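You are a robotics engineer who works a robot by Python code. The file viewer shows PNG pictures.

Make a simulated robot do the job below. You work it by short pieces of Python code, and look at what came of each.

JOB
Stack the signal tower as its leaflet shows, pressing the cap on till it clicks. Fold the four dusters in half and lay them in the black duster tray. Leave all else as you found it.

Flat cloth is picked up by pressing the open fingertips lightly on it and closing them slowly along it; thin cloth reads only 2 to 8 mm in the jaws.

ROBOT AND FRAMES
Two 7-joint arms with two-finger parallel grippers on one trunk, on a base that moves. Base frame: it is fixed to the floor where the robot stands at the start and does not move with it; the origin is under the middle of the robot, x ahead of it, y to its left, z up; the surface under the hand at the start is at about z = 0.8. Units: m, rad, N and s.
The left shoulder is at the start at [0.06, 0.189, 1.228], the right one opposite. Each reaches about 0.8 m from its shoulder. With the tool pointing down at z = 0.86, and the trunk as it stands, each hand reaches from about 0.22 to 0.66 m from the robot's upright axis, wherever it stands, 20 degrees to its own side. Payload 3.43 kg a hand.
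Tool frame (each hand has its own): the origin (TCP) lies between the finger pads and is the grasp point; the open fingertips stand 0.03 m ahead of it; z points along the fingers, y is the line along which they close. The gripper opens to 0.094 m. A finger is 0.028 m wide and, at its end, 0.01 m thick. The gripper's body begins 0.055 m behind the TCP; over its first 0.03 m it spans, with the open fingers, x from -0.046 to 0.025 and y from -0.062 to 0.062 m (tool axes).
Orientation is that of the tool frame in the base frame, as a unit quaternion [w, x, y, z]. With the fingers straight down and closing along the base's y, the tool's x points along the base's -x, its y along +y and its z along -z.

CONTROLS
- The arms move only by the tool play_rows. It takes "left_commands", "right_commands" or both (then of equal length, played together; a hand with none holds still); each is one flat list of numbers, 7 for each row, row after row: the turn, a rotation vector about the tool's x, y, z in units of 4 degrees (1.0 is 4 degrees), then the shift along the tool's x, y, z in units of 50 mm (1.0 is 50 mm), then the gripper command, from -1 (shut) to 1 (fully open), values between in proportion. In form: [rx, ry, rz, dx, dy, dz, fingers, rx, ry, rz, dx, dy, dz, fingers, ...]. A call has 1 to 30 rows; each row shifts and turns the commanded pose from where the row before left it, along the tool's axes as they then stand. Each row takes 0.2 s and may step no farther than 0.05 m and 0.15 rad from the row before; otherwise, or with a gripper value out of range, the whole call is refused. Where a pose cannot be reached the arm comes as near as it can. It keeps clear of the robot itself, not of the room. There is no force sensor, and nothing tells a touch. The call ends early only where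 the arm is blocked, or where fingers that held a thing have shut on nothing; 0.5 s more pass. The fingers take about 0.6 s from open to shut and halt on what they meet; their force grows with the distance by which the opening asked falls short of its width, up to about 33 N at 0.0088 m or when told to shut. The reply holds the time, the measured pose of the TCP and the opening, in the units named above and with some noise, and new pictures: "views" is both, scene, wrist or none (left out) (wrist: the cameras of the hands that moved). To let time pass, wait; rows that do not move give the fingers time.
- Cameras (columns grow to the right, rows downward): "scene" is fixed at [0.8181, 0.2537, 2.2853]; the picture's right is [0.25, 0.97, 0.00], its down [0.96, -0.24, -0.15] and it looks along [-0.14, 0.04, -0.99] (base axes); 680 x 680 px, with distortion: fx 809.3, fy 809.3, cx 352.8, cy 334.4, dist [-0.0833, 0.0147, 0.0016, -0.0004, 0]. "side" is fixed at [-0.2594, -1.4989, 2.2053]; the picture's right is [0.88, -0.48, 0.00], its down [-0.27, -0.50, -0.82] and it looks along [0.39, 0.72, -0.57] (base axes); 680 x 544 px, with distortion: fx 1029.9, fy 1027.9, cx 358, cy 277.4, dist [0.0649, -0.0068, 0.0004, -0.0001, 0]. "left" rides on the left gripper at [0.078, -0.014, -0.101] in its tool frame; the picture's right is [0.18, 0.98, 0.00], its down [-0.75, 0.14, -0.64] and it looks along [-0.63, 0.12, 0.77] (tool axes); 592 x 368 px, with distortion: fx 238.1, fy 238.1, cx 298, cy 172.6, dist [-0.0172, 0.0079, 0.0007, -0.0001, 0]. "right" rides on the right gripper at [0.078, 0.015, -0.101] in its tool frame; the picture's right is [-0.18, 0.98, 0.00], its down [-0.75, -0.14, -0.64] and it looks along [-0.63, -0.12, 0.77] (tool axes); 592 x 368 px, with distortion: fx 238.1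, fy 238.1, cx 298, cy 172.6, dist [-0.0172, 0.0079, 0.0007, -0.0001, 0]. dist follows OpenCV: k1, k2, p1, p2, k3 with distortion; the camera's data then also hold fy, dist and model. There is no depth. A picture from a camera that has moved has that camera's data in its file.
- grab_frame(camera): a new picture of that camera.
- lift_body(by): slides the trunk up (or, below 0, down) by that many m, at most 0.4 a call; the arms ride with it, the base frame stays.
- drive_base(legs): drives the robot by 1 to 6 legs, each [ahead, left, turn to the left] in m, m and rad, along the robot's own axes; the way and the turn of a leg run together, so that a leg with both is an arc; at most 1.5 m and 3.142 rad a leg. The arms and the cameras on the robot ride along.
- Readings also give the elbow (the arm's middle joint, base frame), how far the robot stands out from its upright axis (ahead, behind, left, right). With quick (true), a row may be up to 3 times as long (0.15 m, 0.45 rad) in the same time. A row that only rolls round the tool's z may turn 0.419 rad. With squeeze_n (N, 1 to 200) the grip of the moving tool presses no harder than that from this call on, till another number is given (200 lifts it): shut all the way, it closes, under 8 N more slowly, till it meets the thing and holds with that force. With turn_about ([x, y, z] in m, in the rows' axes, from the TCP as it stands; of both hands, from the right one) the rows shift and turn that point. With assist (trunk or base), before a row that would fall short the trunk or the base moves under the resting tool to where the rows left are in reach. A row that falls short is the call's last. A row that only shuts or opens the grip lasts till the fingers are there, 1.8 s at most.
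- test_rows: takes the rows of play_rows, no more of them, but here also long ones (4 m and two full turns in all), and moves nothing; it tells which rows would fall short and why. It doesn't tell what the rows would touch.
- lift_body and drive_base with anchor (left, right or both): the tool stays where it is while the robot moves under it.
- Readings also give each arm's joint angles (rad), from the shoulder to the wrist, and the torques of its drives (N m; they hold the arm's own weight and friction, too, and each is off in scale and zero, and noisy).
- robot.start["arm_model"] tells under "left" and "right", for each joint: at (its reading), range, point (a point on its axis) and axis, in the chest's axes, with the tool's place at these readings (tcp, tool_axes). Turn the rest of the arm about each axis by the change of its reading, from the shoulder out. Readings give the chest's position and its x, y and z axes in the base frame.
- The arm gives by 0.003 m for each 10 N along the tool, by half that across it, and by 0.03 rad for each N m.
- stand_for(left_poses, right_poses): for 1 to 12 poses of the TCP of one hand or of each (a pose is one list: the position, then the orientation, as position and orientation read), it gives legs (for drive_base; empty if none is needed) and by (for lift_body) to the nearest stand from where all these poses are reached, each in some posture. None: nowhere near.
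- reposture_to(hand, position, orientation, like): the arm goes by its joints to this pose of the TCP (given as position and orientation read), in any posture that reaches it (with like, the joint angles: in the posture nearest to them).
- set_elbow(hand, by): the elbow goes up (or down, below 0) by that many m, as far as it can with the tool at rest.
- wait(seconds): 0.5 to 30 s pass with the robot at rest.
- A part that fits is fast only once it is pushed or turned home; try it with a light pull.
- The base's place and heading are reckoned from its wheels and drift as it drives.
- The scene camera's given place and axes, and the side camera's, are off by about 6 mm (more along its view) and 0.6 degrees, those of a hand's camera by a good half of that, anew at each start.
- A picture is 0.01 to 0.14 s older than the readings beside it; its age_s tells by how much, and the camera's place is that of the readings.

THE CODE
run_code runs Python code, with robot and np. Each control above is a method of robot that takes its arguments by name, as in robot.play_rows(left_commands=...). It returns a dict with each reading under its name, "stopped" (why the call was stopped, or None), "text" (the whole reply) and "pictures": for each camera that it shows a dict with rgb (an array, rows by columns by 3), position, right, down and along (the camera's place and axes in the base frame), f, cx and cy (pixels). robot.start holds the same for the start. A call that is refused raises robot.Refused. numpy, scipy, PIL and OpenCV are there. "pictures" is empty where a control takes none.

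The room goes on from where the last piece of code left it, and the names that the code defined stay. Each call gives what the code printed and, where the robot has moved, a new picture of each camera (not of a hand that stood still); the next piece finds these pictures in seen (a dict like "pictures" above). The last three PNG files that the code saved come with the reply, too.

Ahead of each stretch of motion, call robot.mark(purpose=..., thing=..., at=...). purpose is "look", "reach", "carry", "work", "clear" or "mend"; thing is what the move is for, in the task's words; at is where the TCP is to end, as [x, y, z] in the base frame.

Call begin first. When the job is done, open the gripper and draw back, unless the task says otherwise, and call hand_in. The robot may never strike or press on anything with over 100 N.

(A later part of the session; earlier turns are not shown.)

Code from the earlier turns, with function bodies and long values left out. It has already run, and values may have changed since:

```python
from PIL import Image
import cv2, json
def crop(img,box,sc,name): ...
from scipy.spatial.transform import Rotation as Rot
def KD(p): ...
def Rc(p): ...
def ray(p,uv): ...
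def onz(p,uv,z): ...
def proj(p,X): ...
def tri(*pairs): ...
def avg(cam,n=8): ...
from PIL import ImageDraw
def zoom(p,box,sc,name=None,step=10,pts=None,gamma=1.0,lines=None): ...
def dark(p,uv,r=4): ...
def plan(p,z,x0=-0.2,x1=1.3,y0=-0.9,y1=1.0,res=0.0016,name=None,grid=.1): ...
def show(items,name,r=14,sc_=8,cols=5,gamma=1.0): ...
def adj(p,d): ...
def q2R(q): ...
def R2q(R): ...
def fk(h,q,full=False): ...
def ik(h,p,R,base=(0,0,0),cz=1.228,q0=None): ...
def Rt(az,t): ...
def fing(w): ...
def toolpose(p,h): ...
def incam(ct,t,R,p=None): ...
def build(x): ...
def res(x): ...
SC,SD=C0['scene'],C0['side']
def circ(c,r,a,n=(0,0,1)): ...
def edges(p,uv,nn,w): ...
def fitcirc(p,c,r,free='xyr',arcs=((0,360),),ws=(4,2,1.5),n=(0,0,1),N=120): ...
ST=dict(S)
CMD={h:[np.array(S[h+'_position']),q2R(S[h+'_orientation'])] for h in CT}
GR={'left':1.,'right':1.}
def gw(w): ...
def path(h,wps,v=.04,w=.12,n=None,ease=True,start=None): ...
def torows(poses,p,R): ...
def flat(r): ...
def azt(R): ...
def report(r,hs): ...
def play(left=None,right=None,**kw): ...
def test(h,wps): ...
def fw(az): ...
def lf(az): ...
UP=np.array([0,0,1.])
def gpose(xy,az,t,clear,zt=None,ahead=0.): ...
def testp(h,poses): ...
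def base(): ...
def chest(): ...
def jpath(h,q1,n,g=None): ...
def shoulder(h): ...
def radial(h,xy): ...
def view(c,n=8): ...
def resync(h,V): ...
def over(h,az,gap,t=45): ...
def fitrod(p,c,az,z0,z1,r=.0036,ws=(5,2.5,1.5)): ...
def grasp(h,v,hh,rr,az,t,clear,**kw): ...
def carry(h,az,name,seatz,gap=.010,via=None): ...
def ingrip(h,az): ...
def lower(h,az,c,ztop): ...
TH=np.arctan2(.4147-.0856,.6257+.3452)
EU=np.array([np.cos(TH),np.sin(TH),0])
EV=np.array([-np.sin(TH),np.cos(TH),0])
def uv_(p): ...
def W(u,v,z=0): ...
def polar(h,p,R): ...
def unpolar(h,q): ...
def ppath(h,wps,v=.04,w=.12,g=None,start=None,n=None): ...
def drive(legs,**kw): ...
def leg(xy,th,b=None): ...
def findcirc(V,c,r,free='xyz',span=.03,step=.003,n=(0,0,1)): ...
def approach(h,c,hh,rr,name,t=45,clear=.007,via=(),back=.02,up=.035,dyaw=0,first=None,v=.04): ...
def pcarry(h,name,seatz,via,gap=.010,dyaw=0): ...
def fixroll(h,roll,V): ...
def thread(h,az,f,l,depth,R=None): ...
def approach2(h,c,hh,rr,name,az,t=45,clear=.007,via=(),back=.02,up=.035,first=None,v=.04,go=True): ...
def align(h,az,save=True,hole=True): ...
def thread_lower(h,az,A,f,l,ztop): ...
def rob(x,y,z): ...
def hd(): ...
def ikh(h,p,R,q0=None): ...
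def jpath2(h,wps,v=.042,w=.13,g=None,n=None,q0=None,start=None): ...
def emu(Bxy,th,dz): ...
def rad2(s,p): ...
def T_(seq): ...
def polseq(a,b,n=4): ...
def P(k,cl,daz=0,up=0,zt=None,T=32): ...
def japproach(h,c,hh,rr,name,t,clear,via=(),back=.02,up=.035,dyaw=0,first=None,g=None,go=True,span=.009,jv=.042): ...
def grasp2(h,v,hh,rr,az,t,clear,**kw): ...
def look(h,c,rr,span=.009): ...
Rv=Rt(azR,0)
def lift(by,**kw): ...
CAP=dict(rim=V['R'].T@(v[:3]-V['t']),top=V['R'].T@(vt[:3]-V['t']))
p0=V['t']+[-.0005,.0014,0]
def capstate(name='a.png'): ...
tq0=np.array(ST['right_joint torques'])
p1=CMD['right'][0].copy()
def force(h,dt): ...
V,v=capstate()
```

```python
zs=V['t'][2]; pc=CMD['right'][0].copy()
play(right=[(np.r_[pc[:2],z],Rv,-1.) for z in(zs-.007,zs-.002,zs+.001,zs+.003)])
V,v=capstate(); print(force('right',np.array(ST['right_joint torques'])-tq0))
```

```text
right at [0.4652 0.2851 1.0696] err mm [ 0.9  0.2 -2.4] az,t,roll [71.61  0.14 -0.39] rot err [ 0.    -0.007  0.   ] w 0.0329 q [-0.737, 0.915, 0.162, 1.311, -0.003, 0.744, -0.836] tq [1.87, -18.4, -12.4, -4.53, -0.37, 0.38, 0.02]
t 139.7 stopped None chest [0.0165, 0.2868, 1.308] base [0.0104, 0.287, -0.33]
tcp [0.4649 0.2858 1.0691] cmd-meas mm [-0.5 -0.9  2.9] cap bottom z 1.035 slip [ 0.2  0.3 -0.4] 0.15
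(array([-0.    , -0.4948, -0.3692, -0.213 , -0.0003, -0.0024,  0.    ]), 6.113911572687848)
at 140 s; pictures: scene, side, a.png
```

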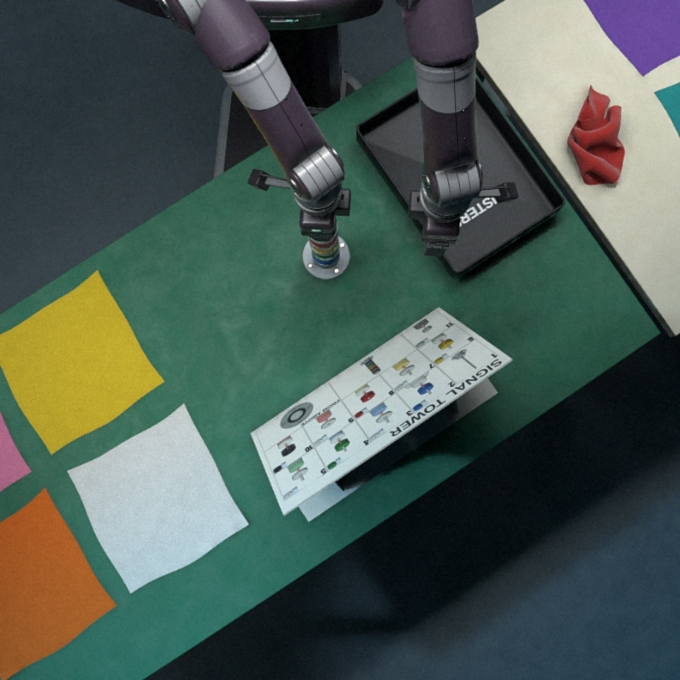

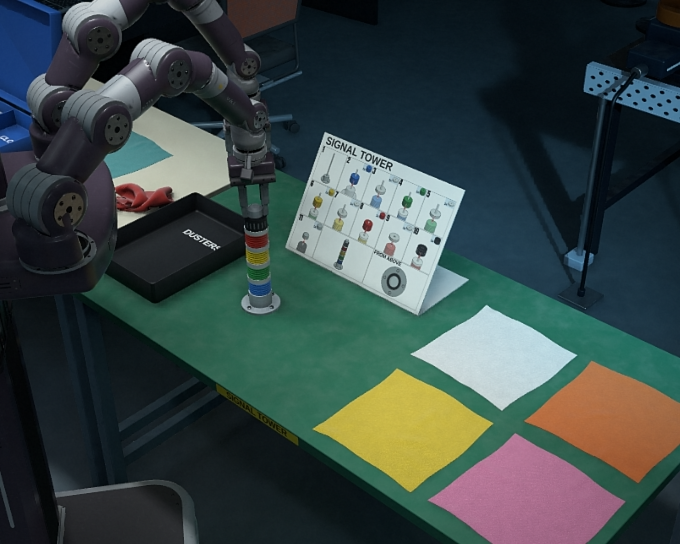

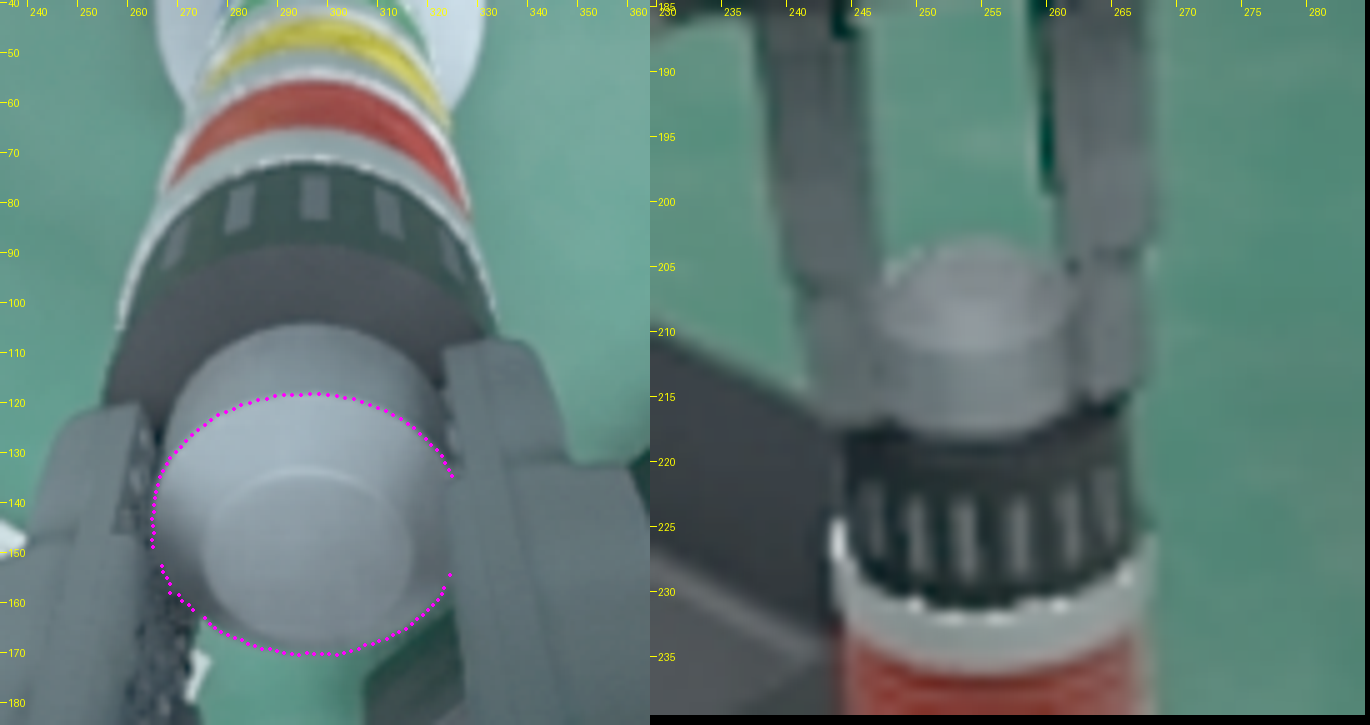

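```python
def planuv(p,z,u0,u1,v0,v1,res=.001,gamma=1.,grid=.05,pts=None):
    us=np.arange(u1,u0,-res); vs=np.arange(v1,v0,-res); U,Vv=np.meshgrid(us,vs,indexing='ij')
    X=U.ravel()[:,None]*EU+Vv.ravel()[:,None]*EV+z*UP
    uv=proj(p,X).reshape(*U.shape,2).astype(np.float32)
    bad=((X-p['position'])@p['along']<.02).reshape(U.shape); uv[bad]=-10
    img=cv2.remap(p['rgb'],uv[...,0],uv[...,1],cv2.INTER_CUBIC); img=(255*(img/255.)**gamma).astype(np.uint8)
    im=Image.fromarray(img); d=ImageDraw.Draw(im)
    for u in np.arange(np.ceil(u0/grid)*grid,u1,grid):
        r=(u1-u)/res; d.text((0,r),'%.2f'%u,fill='red')
        for v in np.arange(np.ceil(v0/grid)*grid,v1,grid):
            c=(v1-v)/res; d.line([(c-2,r),(c+2,r)],fill='cyan');d.line([(c,r-2),(c,r+2)],fill='cyan')
    for v in np.arange(np.ceil(v0/grid)*grid,v1,grid): d.text(((v1-v)/res,0),'%.2f'%v,fill='red')
    for q in (pts if pts is not None else []):
        c,r=(v1-q@EV)/res,(u1-q@EU)/res; d.ellipse([c-3,r-3,c+3,r+3],outline='magenta')
    return im
d1=view('side',12)
planuv(d1,.797,.25,1.02,-.95,-.15,res=.0008).save('a.png')
def side_by_side(ims,name):
    o=Image.new('RGB',(sum(i.width for i in ims),max(i.height for i in ims))); x=0
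    for i in ims: o.paste(i,(x,0)); x+=i.width
    o.save(name)
sT=view('scene',12)
side_by_side([planuv(SC,.853,.32,.74,.26,.60,res=.0006,gamma=.45,grid=.02*2.5),planuv(d1,.853,.32,.74,.26,.60,res=.0006,gamma=.45),planuv(SC,.799,.32,.74,.26,.60,res=.0006,gamma=.45)],'b.png')
```

```text
at 140 s; pictures: a.png, b.png
```

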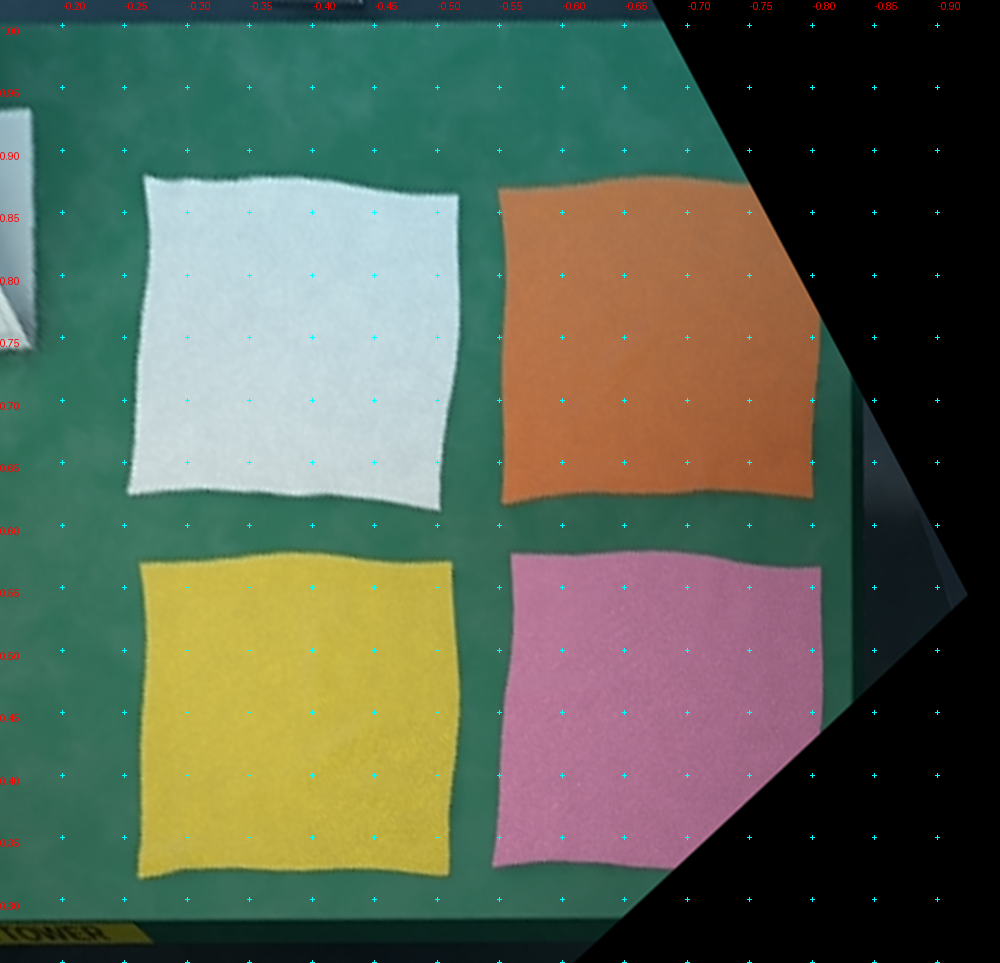

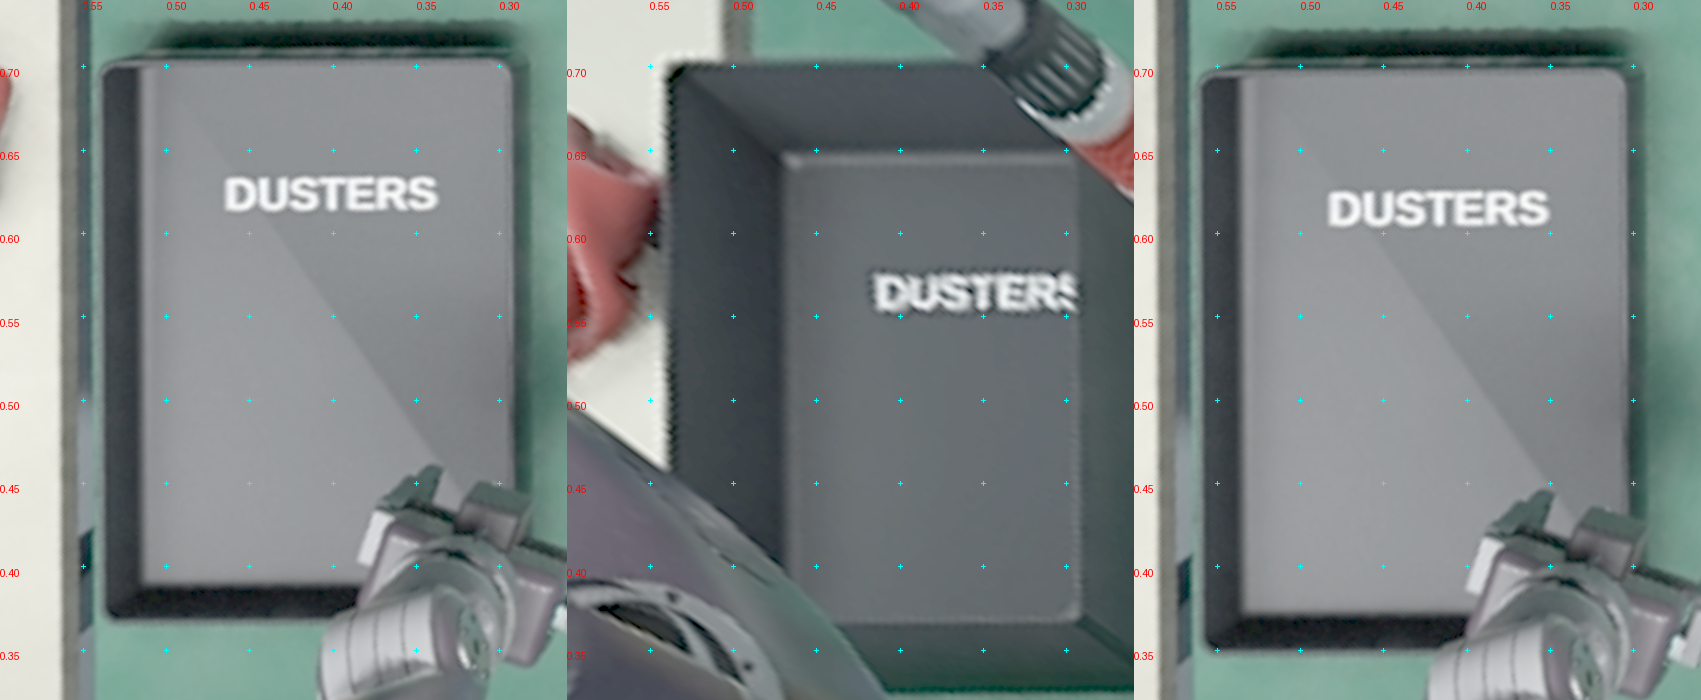

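```python
def R2(a): return np.array([[np.cos(a),-np.sin(a)],[np.sin(a),np.cos(a)]])
def arc(b0,b1,n=41):
    l=leg(b1[:2],b1[2],np.array(b0)); out=[]
    for f in np.linspace(0,1,n):
        a=l[2]*f; Vm=np.array([[np.sin(a),-(1-np.cos(a))],[1-np.cos(a),np.sin(a)]])/l[2] if abs(l[2])>1e-4 else np.eye(2)*f
        out.append(np.r_[np.array(b0[:2])+R2(b0[2])@Vm@l[:2],b0[2]+a])
    return out
def clear_(b0,b1,a,y0,psi=0):
    tw=1;lfc=1;lg=1
    for b in arc(b0,b1):
        P=np.array([b[:2]+R2(b[2])@(np.array([a,y0])+R2(psi)@[0,s]) for s in np.linspace(-.125,.125,11)])
        tw=min(tw,np.linalg.norm(P-[.535,.119],axis=1).min()-.027)
        lfc=min(lfc,np.hypot(np.clip(.78-P[:,0],0,None),np.clip(abs(P[:,1]-.035)-.212,0,None)).min())
        for L in ([.307,.534],[.307,-.80],[.45,-.80],[.45,.534]):
            q=abs(R2(-b[2])@(np.array(L)-b[:2])-[-.01,0])-[.24,.215]; lg=min(lg,np.linalg.norm(np.clip(q,0,None))-.025)
    b=b1; return np.round([tw,lfc,lg],3),np.round(b[:2]+R2(b[2])@[a,y0],3)
Tst=np.array([.18,.15,np.radians(45)])
for nm,b0 in dict(yellow=(.06,-.385,0),white=(.25,-.385,0),pink=(.06,-.52,0),orange=(.26,-.52,0)).items():
    print(nm)
    for a,y0 in [(.42,0),(.44,-.05),(.46,0),(.46,-.1),(.50,0),(.50,-.1),(.52,-.05)]: print('  ',a,y0,*clear_(b0,Tst,a,y0))
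```

```text
yellow
   0.42 0 [-0.023  0.165  0.106] [0.477 0.447]
   0.44 -0.05 [-0.009  0.124  0.106] [0.526 0.426]
   0.46 0 [-0.007  0.13   0.106] [0.505 0.475]
   0.46 -0.1 [0.024 0.081 0.106] [0.576 0.405]
   0.5 0 [0.032 0.094 0.106] [0.534 0.504]
   0.5 -0.1 [0.061 0.047 0.106] [0.604 0.433]
   0.52 -0.05 [0.065 0.054 0.106] [0.583 0.482]
white
   0.42 0 [0.058 0.068 0.106] [0.477 0.447]
   0.44 -0.05 [0.081 0.035 0.106] [0.526 0.426]
   0.46 0 [0.098 0.03  0.106] [0.505 0.475]
   0.46 -0.1 [0.107 0.    0.106] [0.576 0.405]
   0.5 0 [0.138 0.    0.106] [0.534 0.504]
   0.5 -0.1 [0.147 0.    0.106] [0.604 0.433]
   0.52 -0.05 [0.161 0.    0.106] [0.583 0.482]
pink
   0.42 0 [-0.016  0.153  0.042] [0.477 0.447]
   0.44 -0.05 [-0.004  0.112  0.042] [0.526 0.426]
   0.46 0 [-0.001  0.117  0.042] [0.505 0.475]
   0.46 -0.1 [0.03  0.07  0.042] [0.576 0.405]
   0.5 0 [0.038 0.081 0.042] [0.534 0.504]
   0.5 -0.1 [0.068 0.035 0.042] [0.604 0.433]
   0.52 -0.05 [0.071 0.041 0.042] [0.583 0.482]
orange
   0.42 0 [0.054 0.053 0.04 ] [0.477 0.447]
   0.44 -0.05 [0.079 0.02  0.04 ] [0.526 0.426]
   0.46 0 [0.094 0.015 0.04 ] [0.505 0.475]
   0.46 -0.1 [0.106 0.    0.04 ] [0.576 0.405]
   0.5 0 [0.134 0.    0.04 ] [0.534 0.504]
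   0.5 -0.1 [0.146 0.    0.04 ] [0.604 0.433]
   0.52 -0.05 [0.159 0.    0.04 ] [0.583 0.482]
at 140 s; pictures: none, as the robot has not moved
```

```python
pc=CMD['right'][0].copy(); pc[2]=zs
g50=gw(.05); HS=.103
def pair(c,psi,z=None,hs=HS,roll=0.):
    "poses of both hands: centre c (world), psi = world heading (deg) square to their line"
    c=np.array(c,float)
    if z is not None: c[2]=z
    Rr=Rot.from_rotvec(lf(psi)*np.radians(roll)).as_matrix()
    return {'left':(c+lf(psi)*hs,Rr@Rt(psi-90,0)),'right':(c-lf(psi)*hs,Rr@Rt(psi+90,0))}
def testb(pl,pr):
    N=max(len(pl),len(pr)); pl=list(pl)+[pl[-1]]*(N-len(pl)); pr=list(pr)+[pr[-1]]*(N-len(pr))
    return robot.test_rows(left_commands=flat(torows(pl,*CMD['left'])),right_commands=flat(torows(pr,*CMD['right'])))['text']
PP=pair(rob(.385,0,1.115),hd())
pr=[(pc,Rv,-1.),(pc,Rv,g50)]; pr+=path('right',[(pc+UP*.045,Rv),PP['right']],start=pr[-1],n=10)
pl=[(CMD['left'][0],CMD['left'][1],GR['left'])]*3; pl+=path('left',[PP['left']+(g50,)],n=9)
txt=testb(pl,pr); print(txt); print([round(p[0][2],3) for p in pl],[round(p[0][2],3) for p in pr])
if txt.startswith('every'):
    robot.mark(purpose='clear',thing='cap',at=list(PP['right'][0]))
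    play(left=pl,right=pr)
    D1=W(.06,-.385)
    robot.mark(purpose='reach',thing='yellow duster',at=list(W(.446,-.385,.825)))
    print([tuple(np.round(uv_(np.r_[b[:2],0]),2)) for b in arc(base(),np.r_[D1[:2],TH],7)])
    drive([leg(D1,TH)])
```

```text
every row is in reach
[1.109, 1.109, 1.109, 1.11, 1.11, 1.111, 1.112, 1.113, 1.113, 1.114, 1.115, 1.115] [1.069, 1.069, 1.088, 1.114, 1.114, 1.114, 1.115, 1.115, 1.115, 1.115, 1.115, 1.115, 1.115, 1.115]
left at [0.4073 0.2585 1.1142] err mm [-0.7 -1.2 -0.8] az,t,roll [-108.96   -0.04   -0.25] rot err [ 0.002  0.004 -0.001] w 0.0504 q [-0.265, 0.405, 0.297, 2.023, -0.003, 0.422, -1.307] tq [0.12, -8.23, -6.12, -5.01, 0.07, 0.02, 0.03]
right at [0.3412 0.0632 1.1148] err mm [-0.  -1.6 -0.2] az,t,roll [71.03  0.31 -0.36] rot err [ 0.003 -0.008 -0.001] w 0.0498 q [-0.257, 0.346, 0.389, 1.979, 0.007, 0.421, -1.318] tq [-0.41, -9.02, -8.77, -3.06, 0.05, -0.03, -0.07]
t 143.3 stopped None chest [0.0146, 0.2844, 1.3082] base [0.0104, 0.2869, -0.33]
[(0.1, 0.27), (0.06, 0.16), (0.04, 0.06), (0.03, -0.06), (0.03, -0.17), (0.04, -0.28), (0.06, -0.38)]
left at [ 0.5172 -0.1125  1.1142] err mm [-1.7 -3.9 -0.8] az,t,roll [-69.38  -0.12  -0.22] rot err [ 0.001  0.004 -0.006] w 0.0504 q [-0.267, 0.405, 0.297, 2.023, -0.003, 0.421, -1.306] tq [0.15, -8.05, -6.41, -5.42, 0.13, 0.1, -0.01]
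right at [ 0.5904 -0.3051  1.1151] err mm [-2.2 -4.2  0.1] az,t,roll [110.62   0.1   -0.35] rot err [ 0.004 -0.005 -0.006] w 0.0498 q [-0.257, 0.346, 0.389, 1.979, 0.003, 0.421, -1.312] tq [0.23, -8.97, -8.6, -3.33, -0.01, -0.03, -0.02]
t 147.1 stopped None chest [0.1979, -0.3426, 1.3083] base [0.1963, -0.3426, 0.366]
at 147 s; pictures: scene, right, left, side
```

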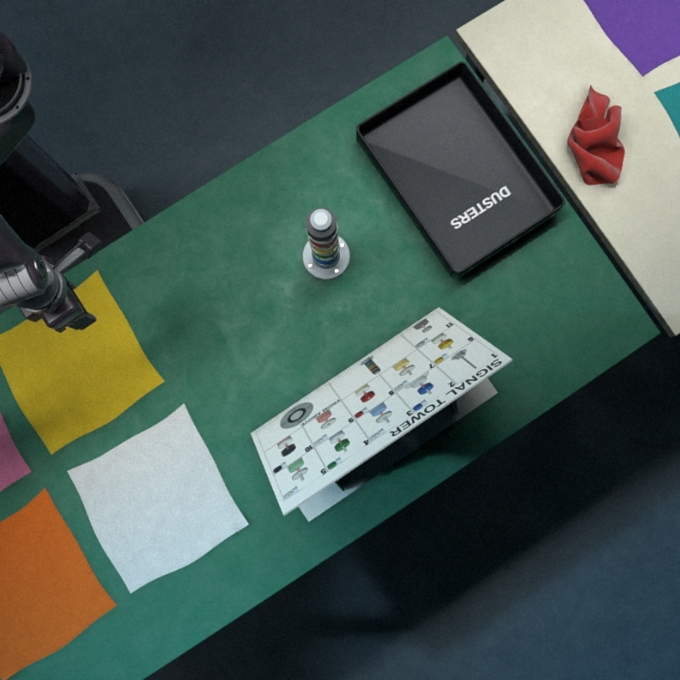

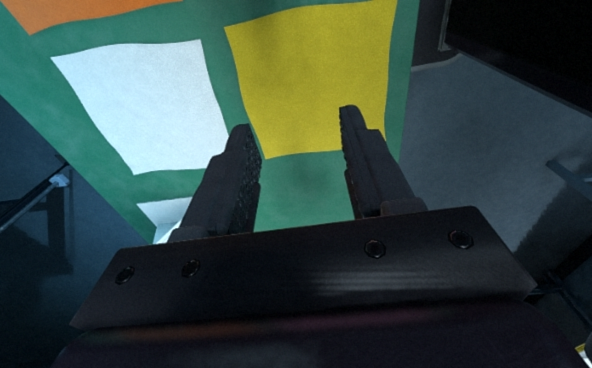

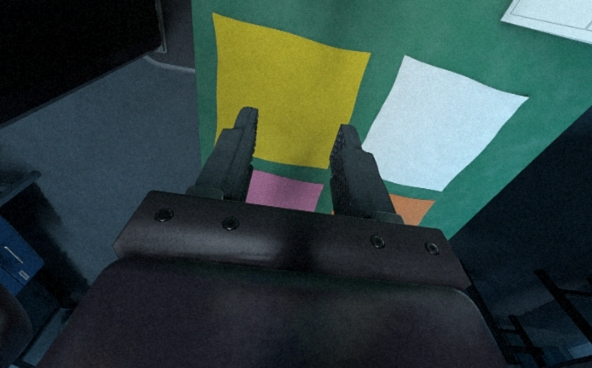

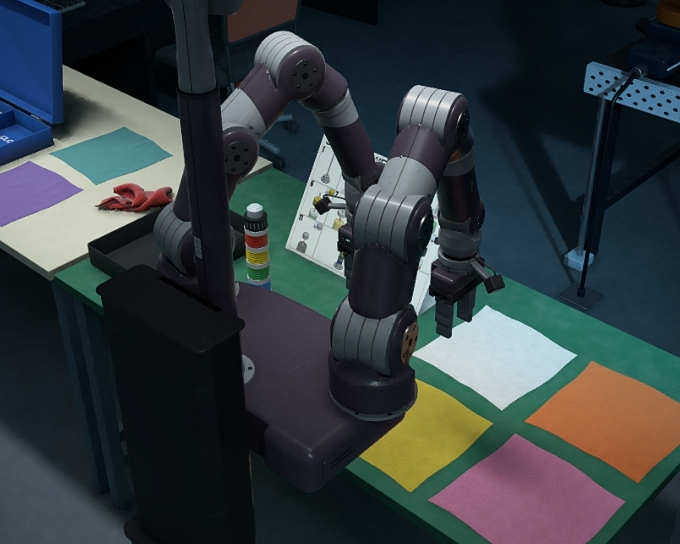

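```python
DU={'yellow':dict(NL=(.317,-.260),NR=(.321,-.509),FL=(.570,-.262),FR=(.570,-.511)),
'white':dict(NL=(.624,-.252),NR=(.614,-.502),FL=(.877,-.267),FR=(.864,-.517)),
'pink':dict(NL=(.326,-.544),NR=(.315,-.794),FL=(.577,-.559),FR=(.566,-.807)),
'orange':dict(NL=(.616,-.551),NR=(.621,-.800),FL=(.868,-.549),FR=(.872,-.799))}
ZC=.798
def sync():
    Vs={h:view(h,10) for h in CMD}
    for h in CMD:
        az,t,ro=azt(Vs[h]['R']); a0=azt(CMD[h][1])[0]; d=(az-a0+180)%360-180
        CMD[h]=[Vs[h]['t'].copy(),Rot.from_euler('z',d,degrees=True).as_matrix()@CMD[h][1]]
    return Vs
def outline(V,name,h,off=(0,0),res=.001,z=ZC):
    "the duster's outline on the table, in (u,v) as this hand tells it"
    C=np.array(list(DU[name].values()))+off; c=C.mean(0); u0,u1,v0,v1=c[0]-.16,c[0]+.16,c[1]-.16,c[1]+.16
    img=np.array(planuv(V,z,u0,u1,v0,v1,res=res,grid=10)).astype(np.float32)
    lab=cv2.cvtColor(cv2.GaussianBlur(img,(0,0),1)/255,cv2.COLOR_RGB2LAB)
    s=1 if h=='left' else -1
    rc=lambda q:(int((u1-q[0])/res),int((v1-q[1])/res))
    r0,c0=rc(c+[0,s*.095]); fg=np.median(lab[r0-60:r0+60,c0-8:c0+8].reshape(-1,3),0)
    r1,c1=rc(c+[0,s*.143]); bg=np.median(lab[r1-60:r1+60,c1-2:c1+3].reshape(-1,3),0)
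    wv=(fg-bg)*([.35,1,1] if name!='white' else 1); t=((lab-bg)@wv)/((fg-bg)@wv)
    m=((t>.5)&(img.sum(2)>5)).astype(np.uint8); m=cv2.morphologyEx(m,cv2.MORPH_OPEN,np.ones((2,2)))
    n,L=cv2.connectedComponents(m); m=(L==L[r0,c0])
    rr,cc=np.nonzero(m); P=np.c_[u1-(rr-.5)*res,v1-(cc-.5)*res]
    N=P[np.argmax(-P[:,0]+s*P[:,1])]; F=P[np.argmax(P[:,0]+s*P[:,1])]
    um=(N[0]+F[0])/2; band=P[abs(P[:,0]-um)<.01]; ve=s*np.percentile(s*band[:,1],99.8)
    return dict(N=N,F=F,mid=np.array([um,ve])),(u0,u1,v0,v1)
def measure(name,Vs,off=(0,0),z=ZC):
    ims=[];O={}
    for h in('left','right'):
        O[h],bx=outline(Vs[h],name,h,off,z=z); o=O[h]; k='L' if h=='left' else 'R'
        print(h,{a:np.round(b,4) for a,b in o.items()},'side',round(np.linalg.norm(o['N']-o['F']),4),'off',np.round(o['N']-DU[name]['N'+k],3),np.round(o['F']-DU[name]['F'+k],3))
        ims.append(planuv(Vs[h],z,*bx,res=.0005,pts=[W(*q) for q in o.values()]))
    side_by_side(ims,'a.png'); return O
Vs=sync(); O=measure('yellow',Vs)
```

```text
left {'N': array([ 0.321, -0.267]), 'F': array([ 0.568, -0.267]), 'mid': array([ 0.4445, -0.269 ])} side 0.247 off [ 0.004 -0.007] [-0.002 -0.005]
right {'N': array([ 0.317, -0.502]), 'F': array([ 0.566, -0.506]), 'mid': array([ 0.4415, -0.514 ])} side 0.249 off [-0.004  0.007] [-0.004  0.005]
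at 147 s; pictures: a.png
```

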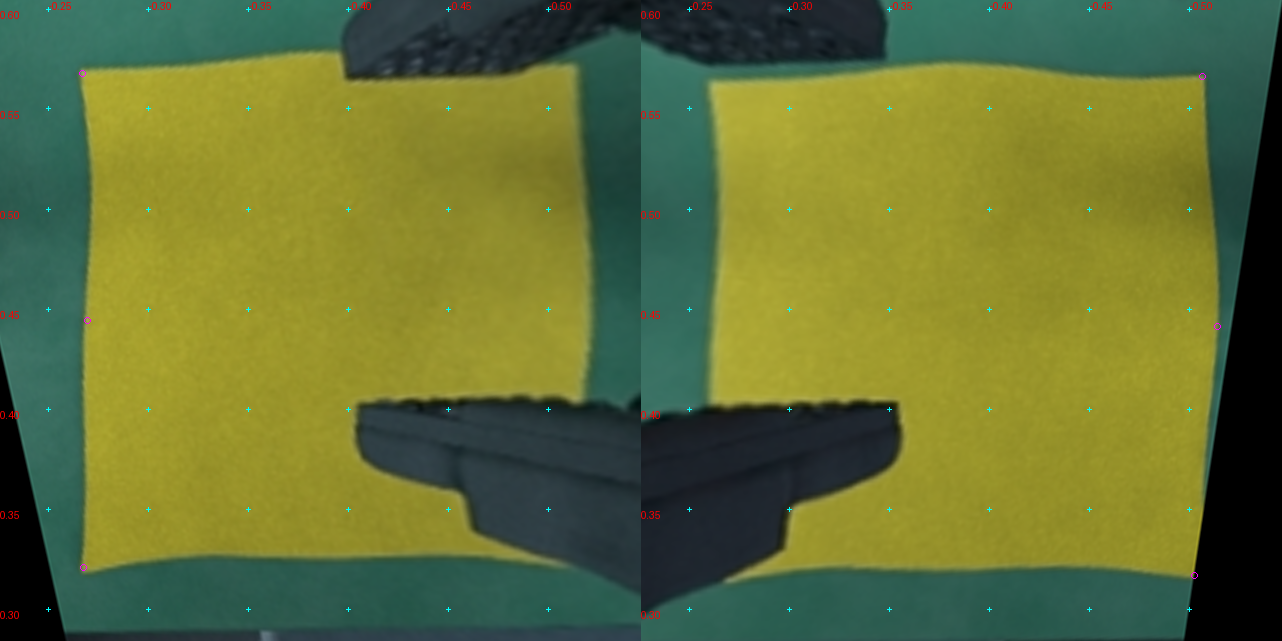

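```python
def targets(O,z,inset=.022):
    L,R_=O['left'],O['right']; T={}
    ang=np.degrees(np.mean([np.arctan2(*(o['F']-o['N'])[::-1]) for o in (L,R_)])); psi=np.degrees(TH)+ang
    T['left']=(W(L['mid'][0],L['mid'][1]-inset,z),Rt(psi-90,0)); T['right']=(W(R_['mid'][0],R_['mid'][1]+inset,z),Rt(psi+90,0))
    return T,psi
def both(wl,wr,v=.042,n=None,w=.12):
    a=path('left',wl,v=v,w=w,n=n); b=path('right',wr,v=v,w=w,n=n); N=max(len(a),len(b))
    return path('left',wl,v=v,w=w,n=N),path('right',wr,v=v,w=w,n=N)
T,psi=targets(O,.868); print(psi)
pl,pr=both([T['left']],[T['right']]); txt=testb(pl+[(T['left'][0]-UP*.045,T['left'][1],g50)],pr+[(T['right'][0]-UP*.045,T['right'][1],g50)]); print(txt)
if txt.startswith('every'):
    play(left=pl,right=pr); Vs={h:view(h,10) for h in CMD}; O=measure('yellow',Vs)
    for h in CMD: print(h,uv_(Vs[h]['t']),Vs[h]['t'][2],azt(Vs[h]['R']))
```

```text
18.26463351054023
every row is in reach
left at [ 0.5136 -0.1321  0.8666] err mm [-0.8  0.8 -1.4] az,t,roll [-71.45  -0.05  -0.32] rot err [-0.001  0.006  0.005] w 0.0504 q [-0.321, 1.086, 0.489, 1.593, -0.035, -0.023, -1.255] tq [0.2, -10.45, -5.37, -1.99, 0.01, -0.01, 0.07]
right at [ 0.5791 -0.3235  0.8679] err mm [ 3.   0.7 -0.1] az,t,roll [108.48   0.36  -0.31] rot err [ 0.008 -0.003  0.004] w 0.0498 q [-0.23, 1.073, 0.494, 1.66, -0.063, -0.094, -1.237] tq [0.34, -11.97, -6.98, -0.2, 0.04, -0.1, -0.01]
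t 149.6 stopped None chest [0.1992, -0.3434, 1.3045] base [0.1962, -0.3426, 0.366]
left {'N': array([ 0.318, -0.266]), 'F': array([ 0.566, -0.266]), 'mid': array([ 0.442, -0.267])} side 0.248 off [ 0.001 -0.006] [-0.004 -0.004]
right {'N': array([ 0.317, -0.508]), 'F': array([ 0.567, -0.508]), 'mid': array([ 0.442, -0.514])} side 0.25 off [-0.004  0.001] [-0.003  0.003]
left [ 0.444 -0.291] 0.8672021750941292 (-71.44, 0.14, -0.34)
right [ 0.444 -0.491] 0.8675397887377713 (108.46, 0.43, -0.19)
at 150 s; pictures: scene, right, left, side, a.png
```

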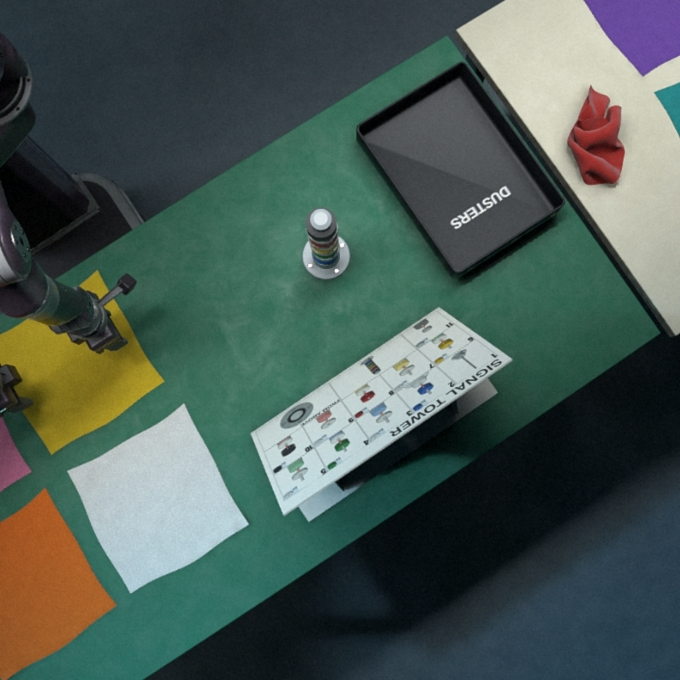

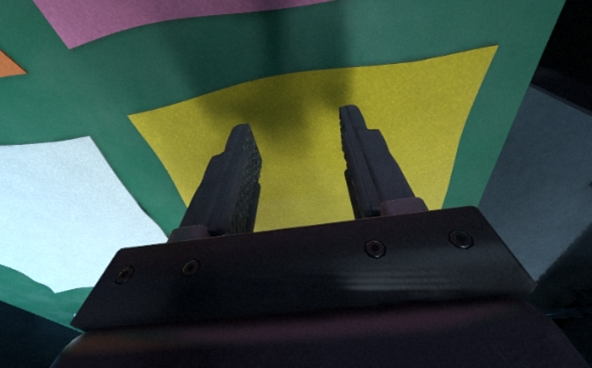

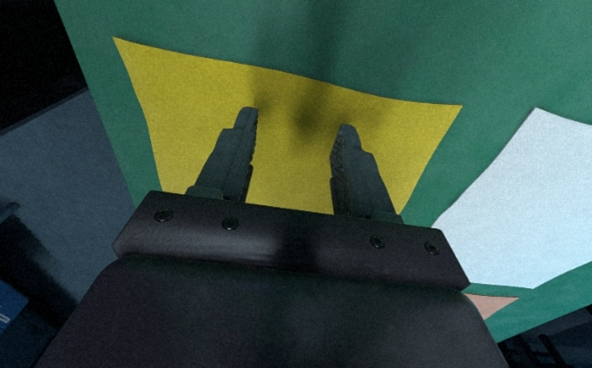

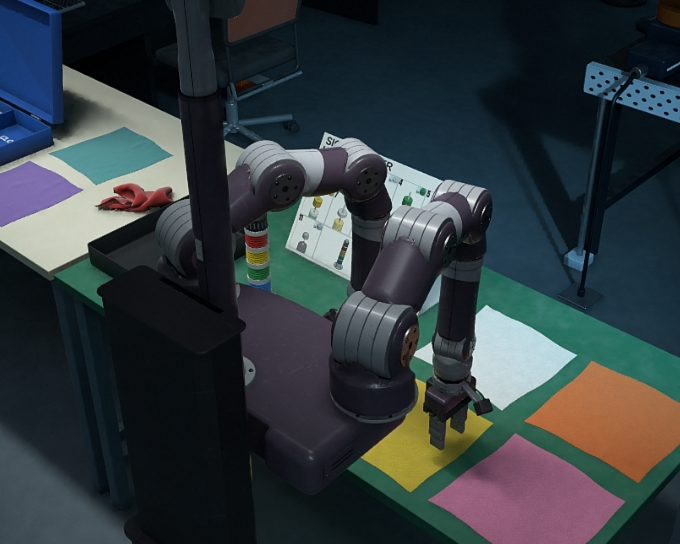

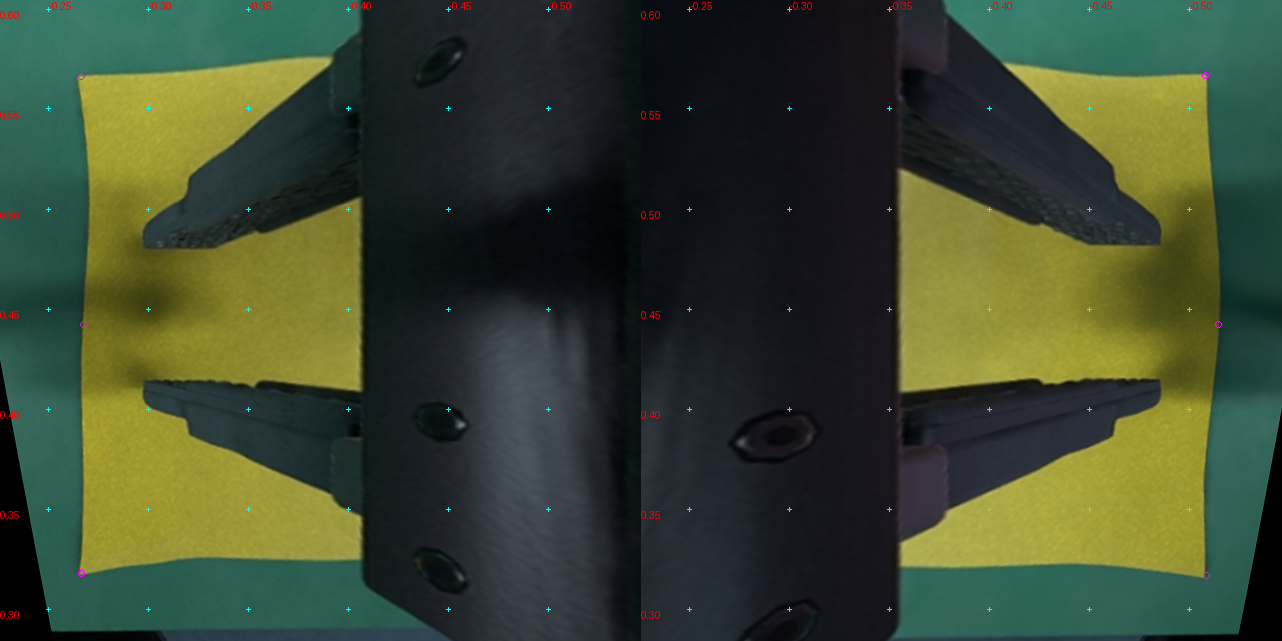

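```python
for h in CMD: CMD[h][0]=Vs[h]['t'].copy()
tq={h:np.array(ST[h+'_joint torques']) for h in CMD}
T,psi=targets(O,.8245); T={h:(T[h][0]+EU*.001,CMD[h][1]) for h in T}
robot.mark(purpose='work',thing='yellow duster',at=list(T['right'][0]))
rows={h:[(T[h][0]+UP*z,T[h][1],g50) for z in(.03,.016,.008,.003,0)] for h in T}
play(**rows)
for h in CMD: print(h,'force',force(h,np.array(ST[h+'_joint torques'])-tq[h])[1])
```

```text
left at [ 0.5121 -0.1308  0.8284] err mm [-0.2  0.7  3.9] az,t,roll [-71.45  -0.03  -0.16] rot err [-0.     0.003  0.005] w 0.0504 q [-0.314, 1.215, 0.489, 1.473, -0.024, -0.035, -1.271] tq [0.49, -7.81, -3.59, -1.26, 0.15, 0.1, 0.05]
right at [ 0.578  -0.3254  0.8311] err mm [ 0.5 -1.7  6.6] az,t,roll [108.39   0.25   0.04] rot err [0.004 0.002 0.002] w 0.0498 q [-0.227, 1.203, 0.49, 1.539, -0.054, -0.091, -1.248] tq [0.0, -7.84, -4.64, -1.41, 0.11, -1.02, -0.05]
t 150.8 stopped None chest [0.1968, -0.3443, 1.3051] base [0.1962, -0.3426, 0.366]
left force -8.606340914272735
right force -13.311673018505514
at 151 s; pictures: scene, right, left, side
```

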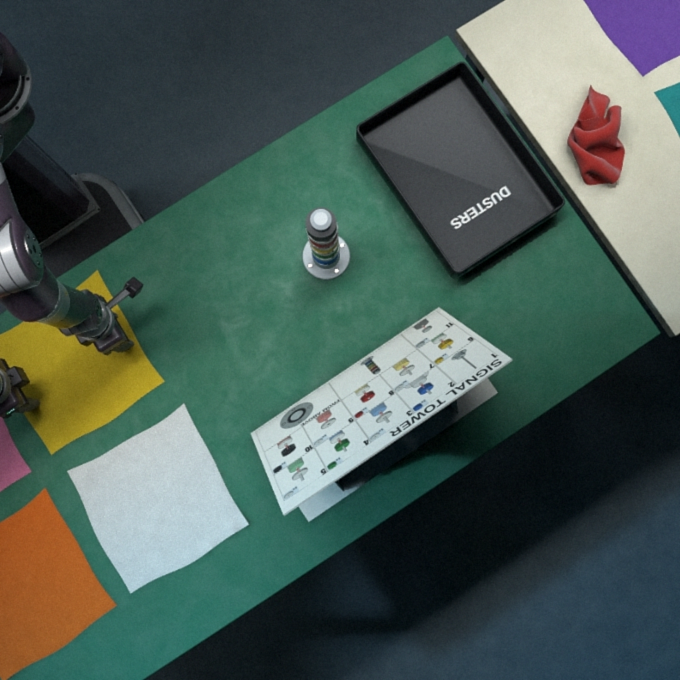

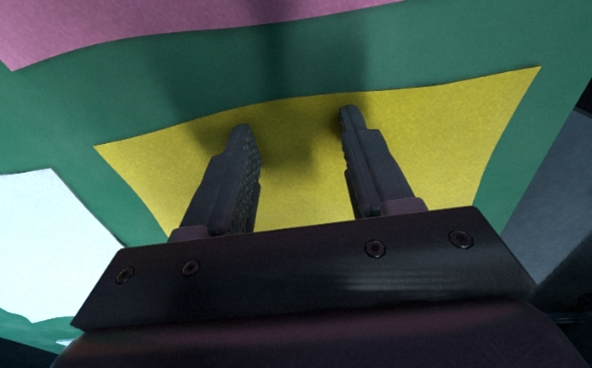

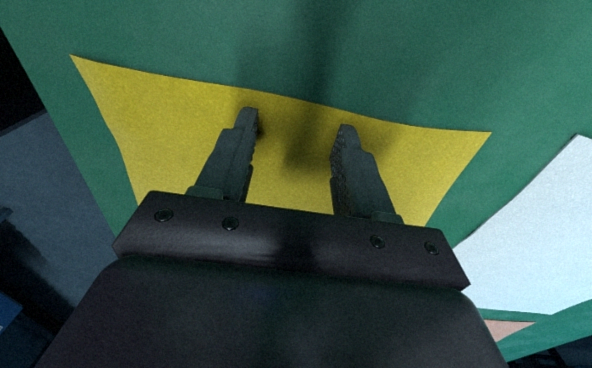

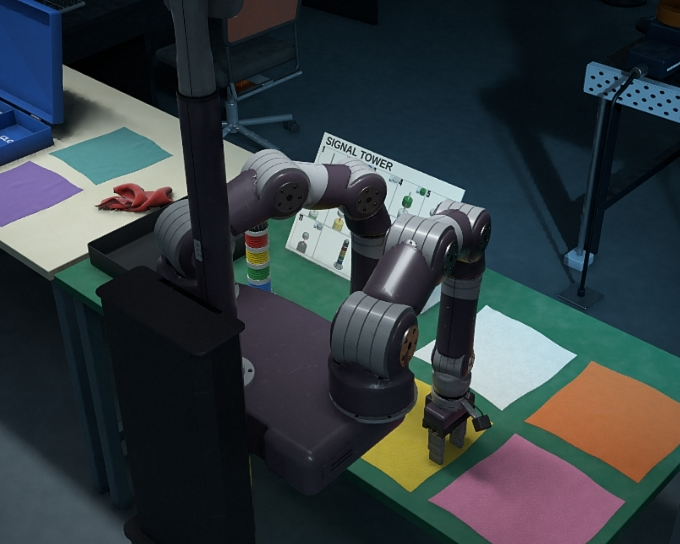

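```python
ZP={'left':.8284,'right':.8311}
def pinch(press=.0025):
    rows={}
    for h in CMD:
        p=CMD[h][0].copy(); p[2]=ZP[h]-press
        rows[h]=[(p,CMD[h][1],gw(w)) for w in(.05,.045,.039,.033,.027,.021,.015,0.)]
    play(**rows)
    Vs={h:view(h,6) for h in CMD}
    side_by_side([zoom(Vs[h],(150,30,450,230),2.5,None,20,gamma=.7) for h in('left','right')],'a.png'); return Vs
Vs=pinch()
```

```text
left at [ 0.5111 -0.1308  0.8285] err mm [-1.2  0.7  2.6] az,t,roll [-71.7   -0.17  -0.55] rot err [-0.     0.01   0.001] w 0.0057 q [-0.316, 1.211, 0.49, 1.475, 0.012, -0.026, -1.311] tq [0.95, -9.23, -4.73, -2.82, 0.05, -0.51, 0.02]
right at [ 0.579  -0.3247  0.8314] err mm [ 1.5 -1.   2.8] az,t,roll [108.23   0.4   -0.56] rot err [ 0.01  -0.007 -0.001] w 0.0022 q [-0.23, 1.194, 0.501, 1.545, -0.037, -0.11, -1.258] tq [0.82, -9.72, -4.25, 1.04, 0.05, 0.44, -0.08]
t 158.9 stopped None chest [0.1982, -0.344, 1.3045] base [0.1962, -0.3425, 0.366]
at 159 s; pictures: scene, right, left, side, a.png
```

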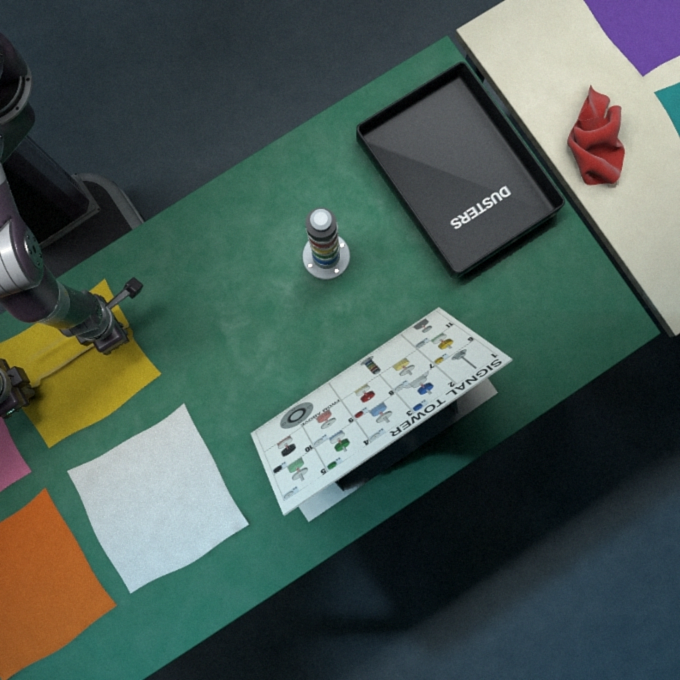

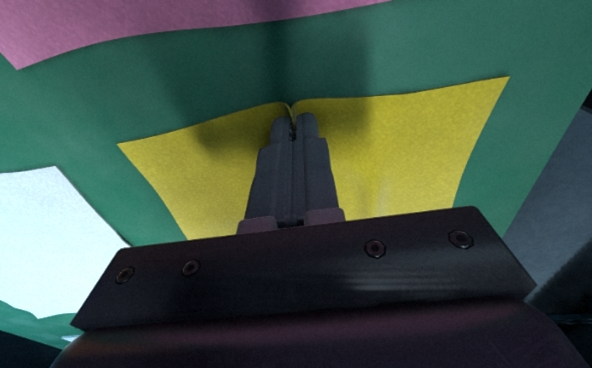

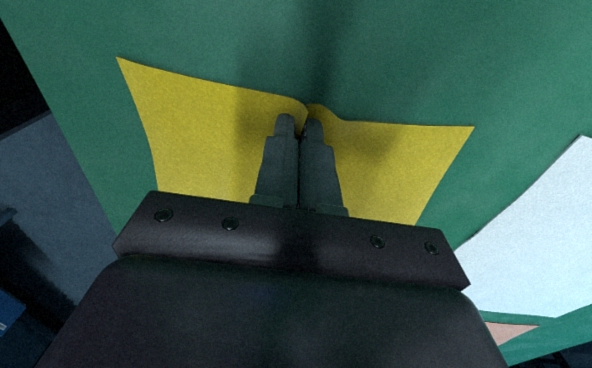

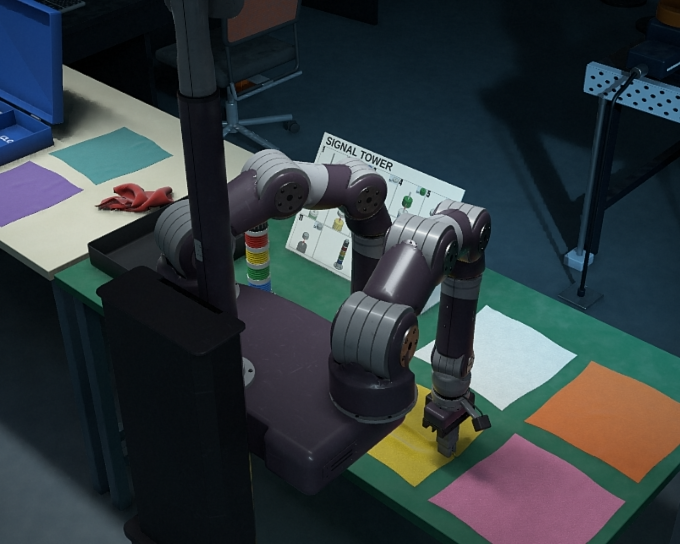

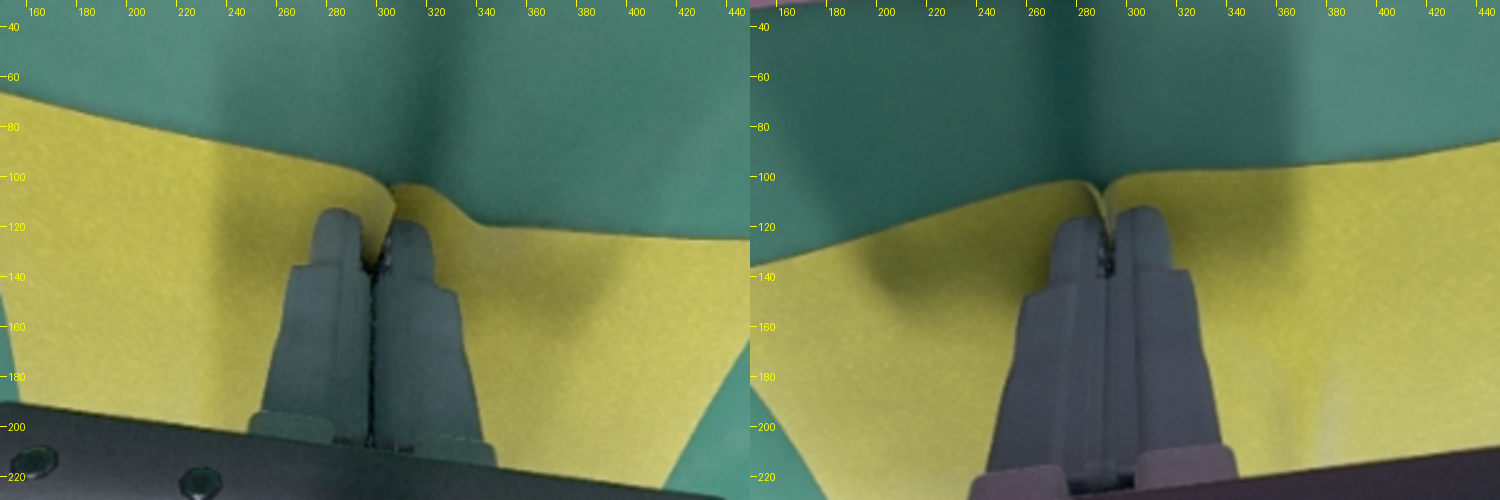

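```python
O2=measure('yellow',Vs)
for h in CMD: print(h,uv_(Vs[h]['t']),'near half',round(Vs[h]['t']@EU-O2[h]['N'][0],4),'far half',round(O2[h]['F'][0]-Vs[h]['t']@EU,4))
```

```text
left {'N': array([ 0.285, -0.225]), 'F': array([ 0.605, -0.225]), 'mid': array([ 0.445, -0.225])} side 0.32 off [-0.032  0.035] [0.035 0.037]
right {'N': array([ 0.285, -0.545]), 'F': array([ 0.605, -0.545]), 'mid': array([ 0.445, -0.545])} side 0.32 off [-0.036 -0.036] [ 0.035 -0.034]
left [ 0.442 -0.289] near half 0.1574 far half 0.1626
right [ 0.444 -0.492] near half 0.1589 far half 0.1611
at 159 s; pictures: a.png
```

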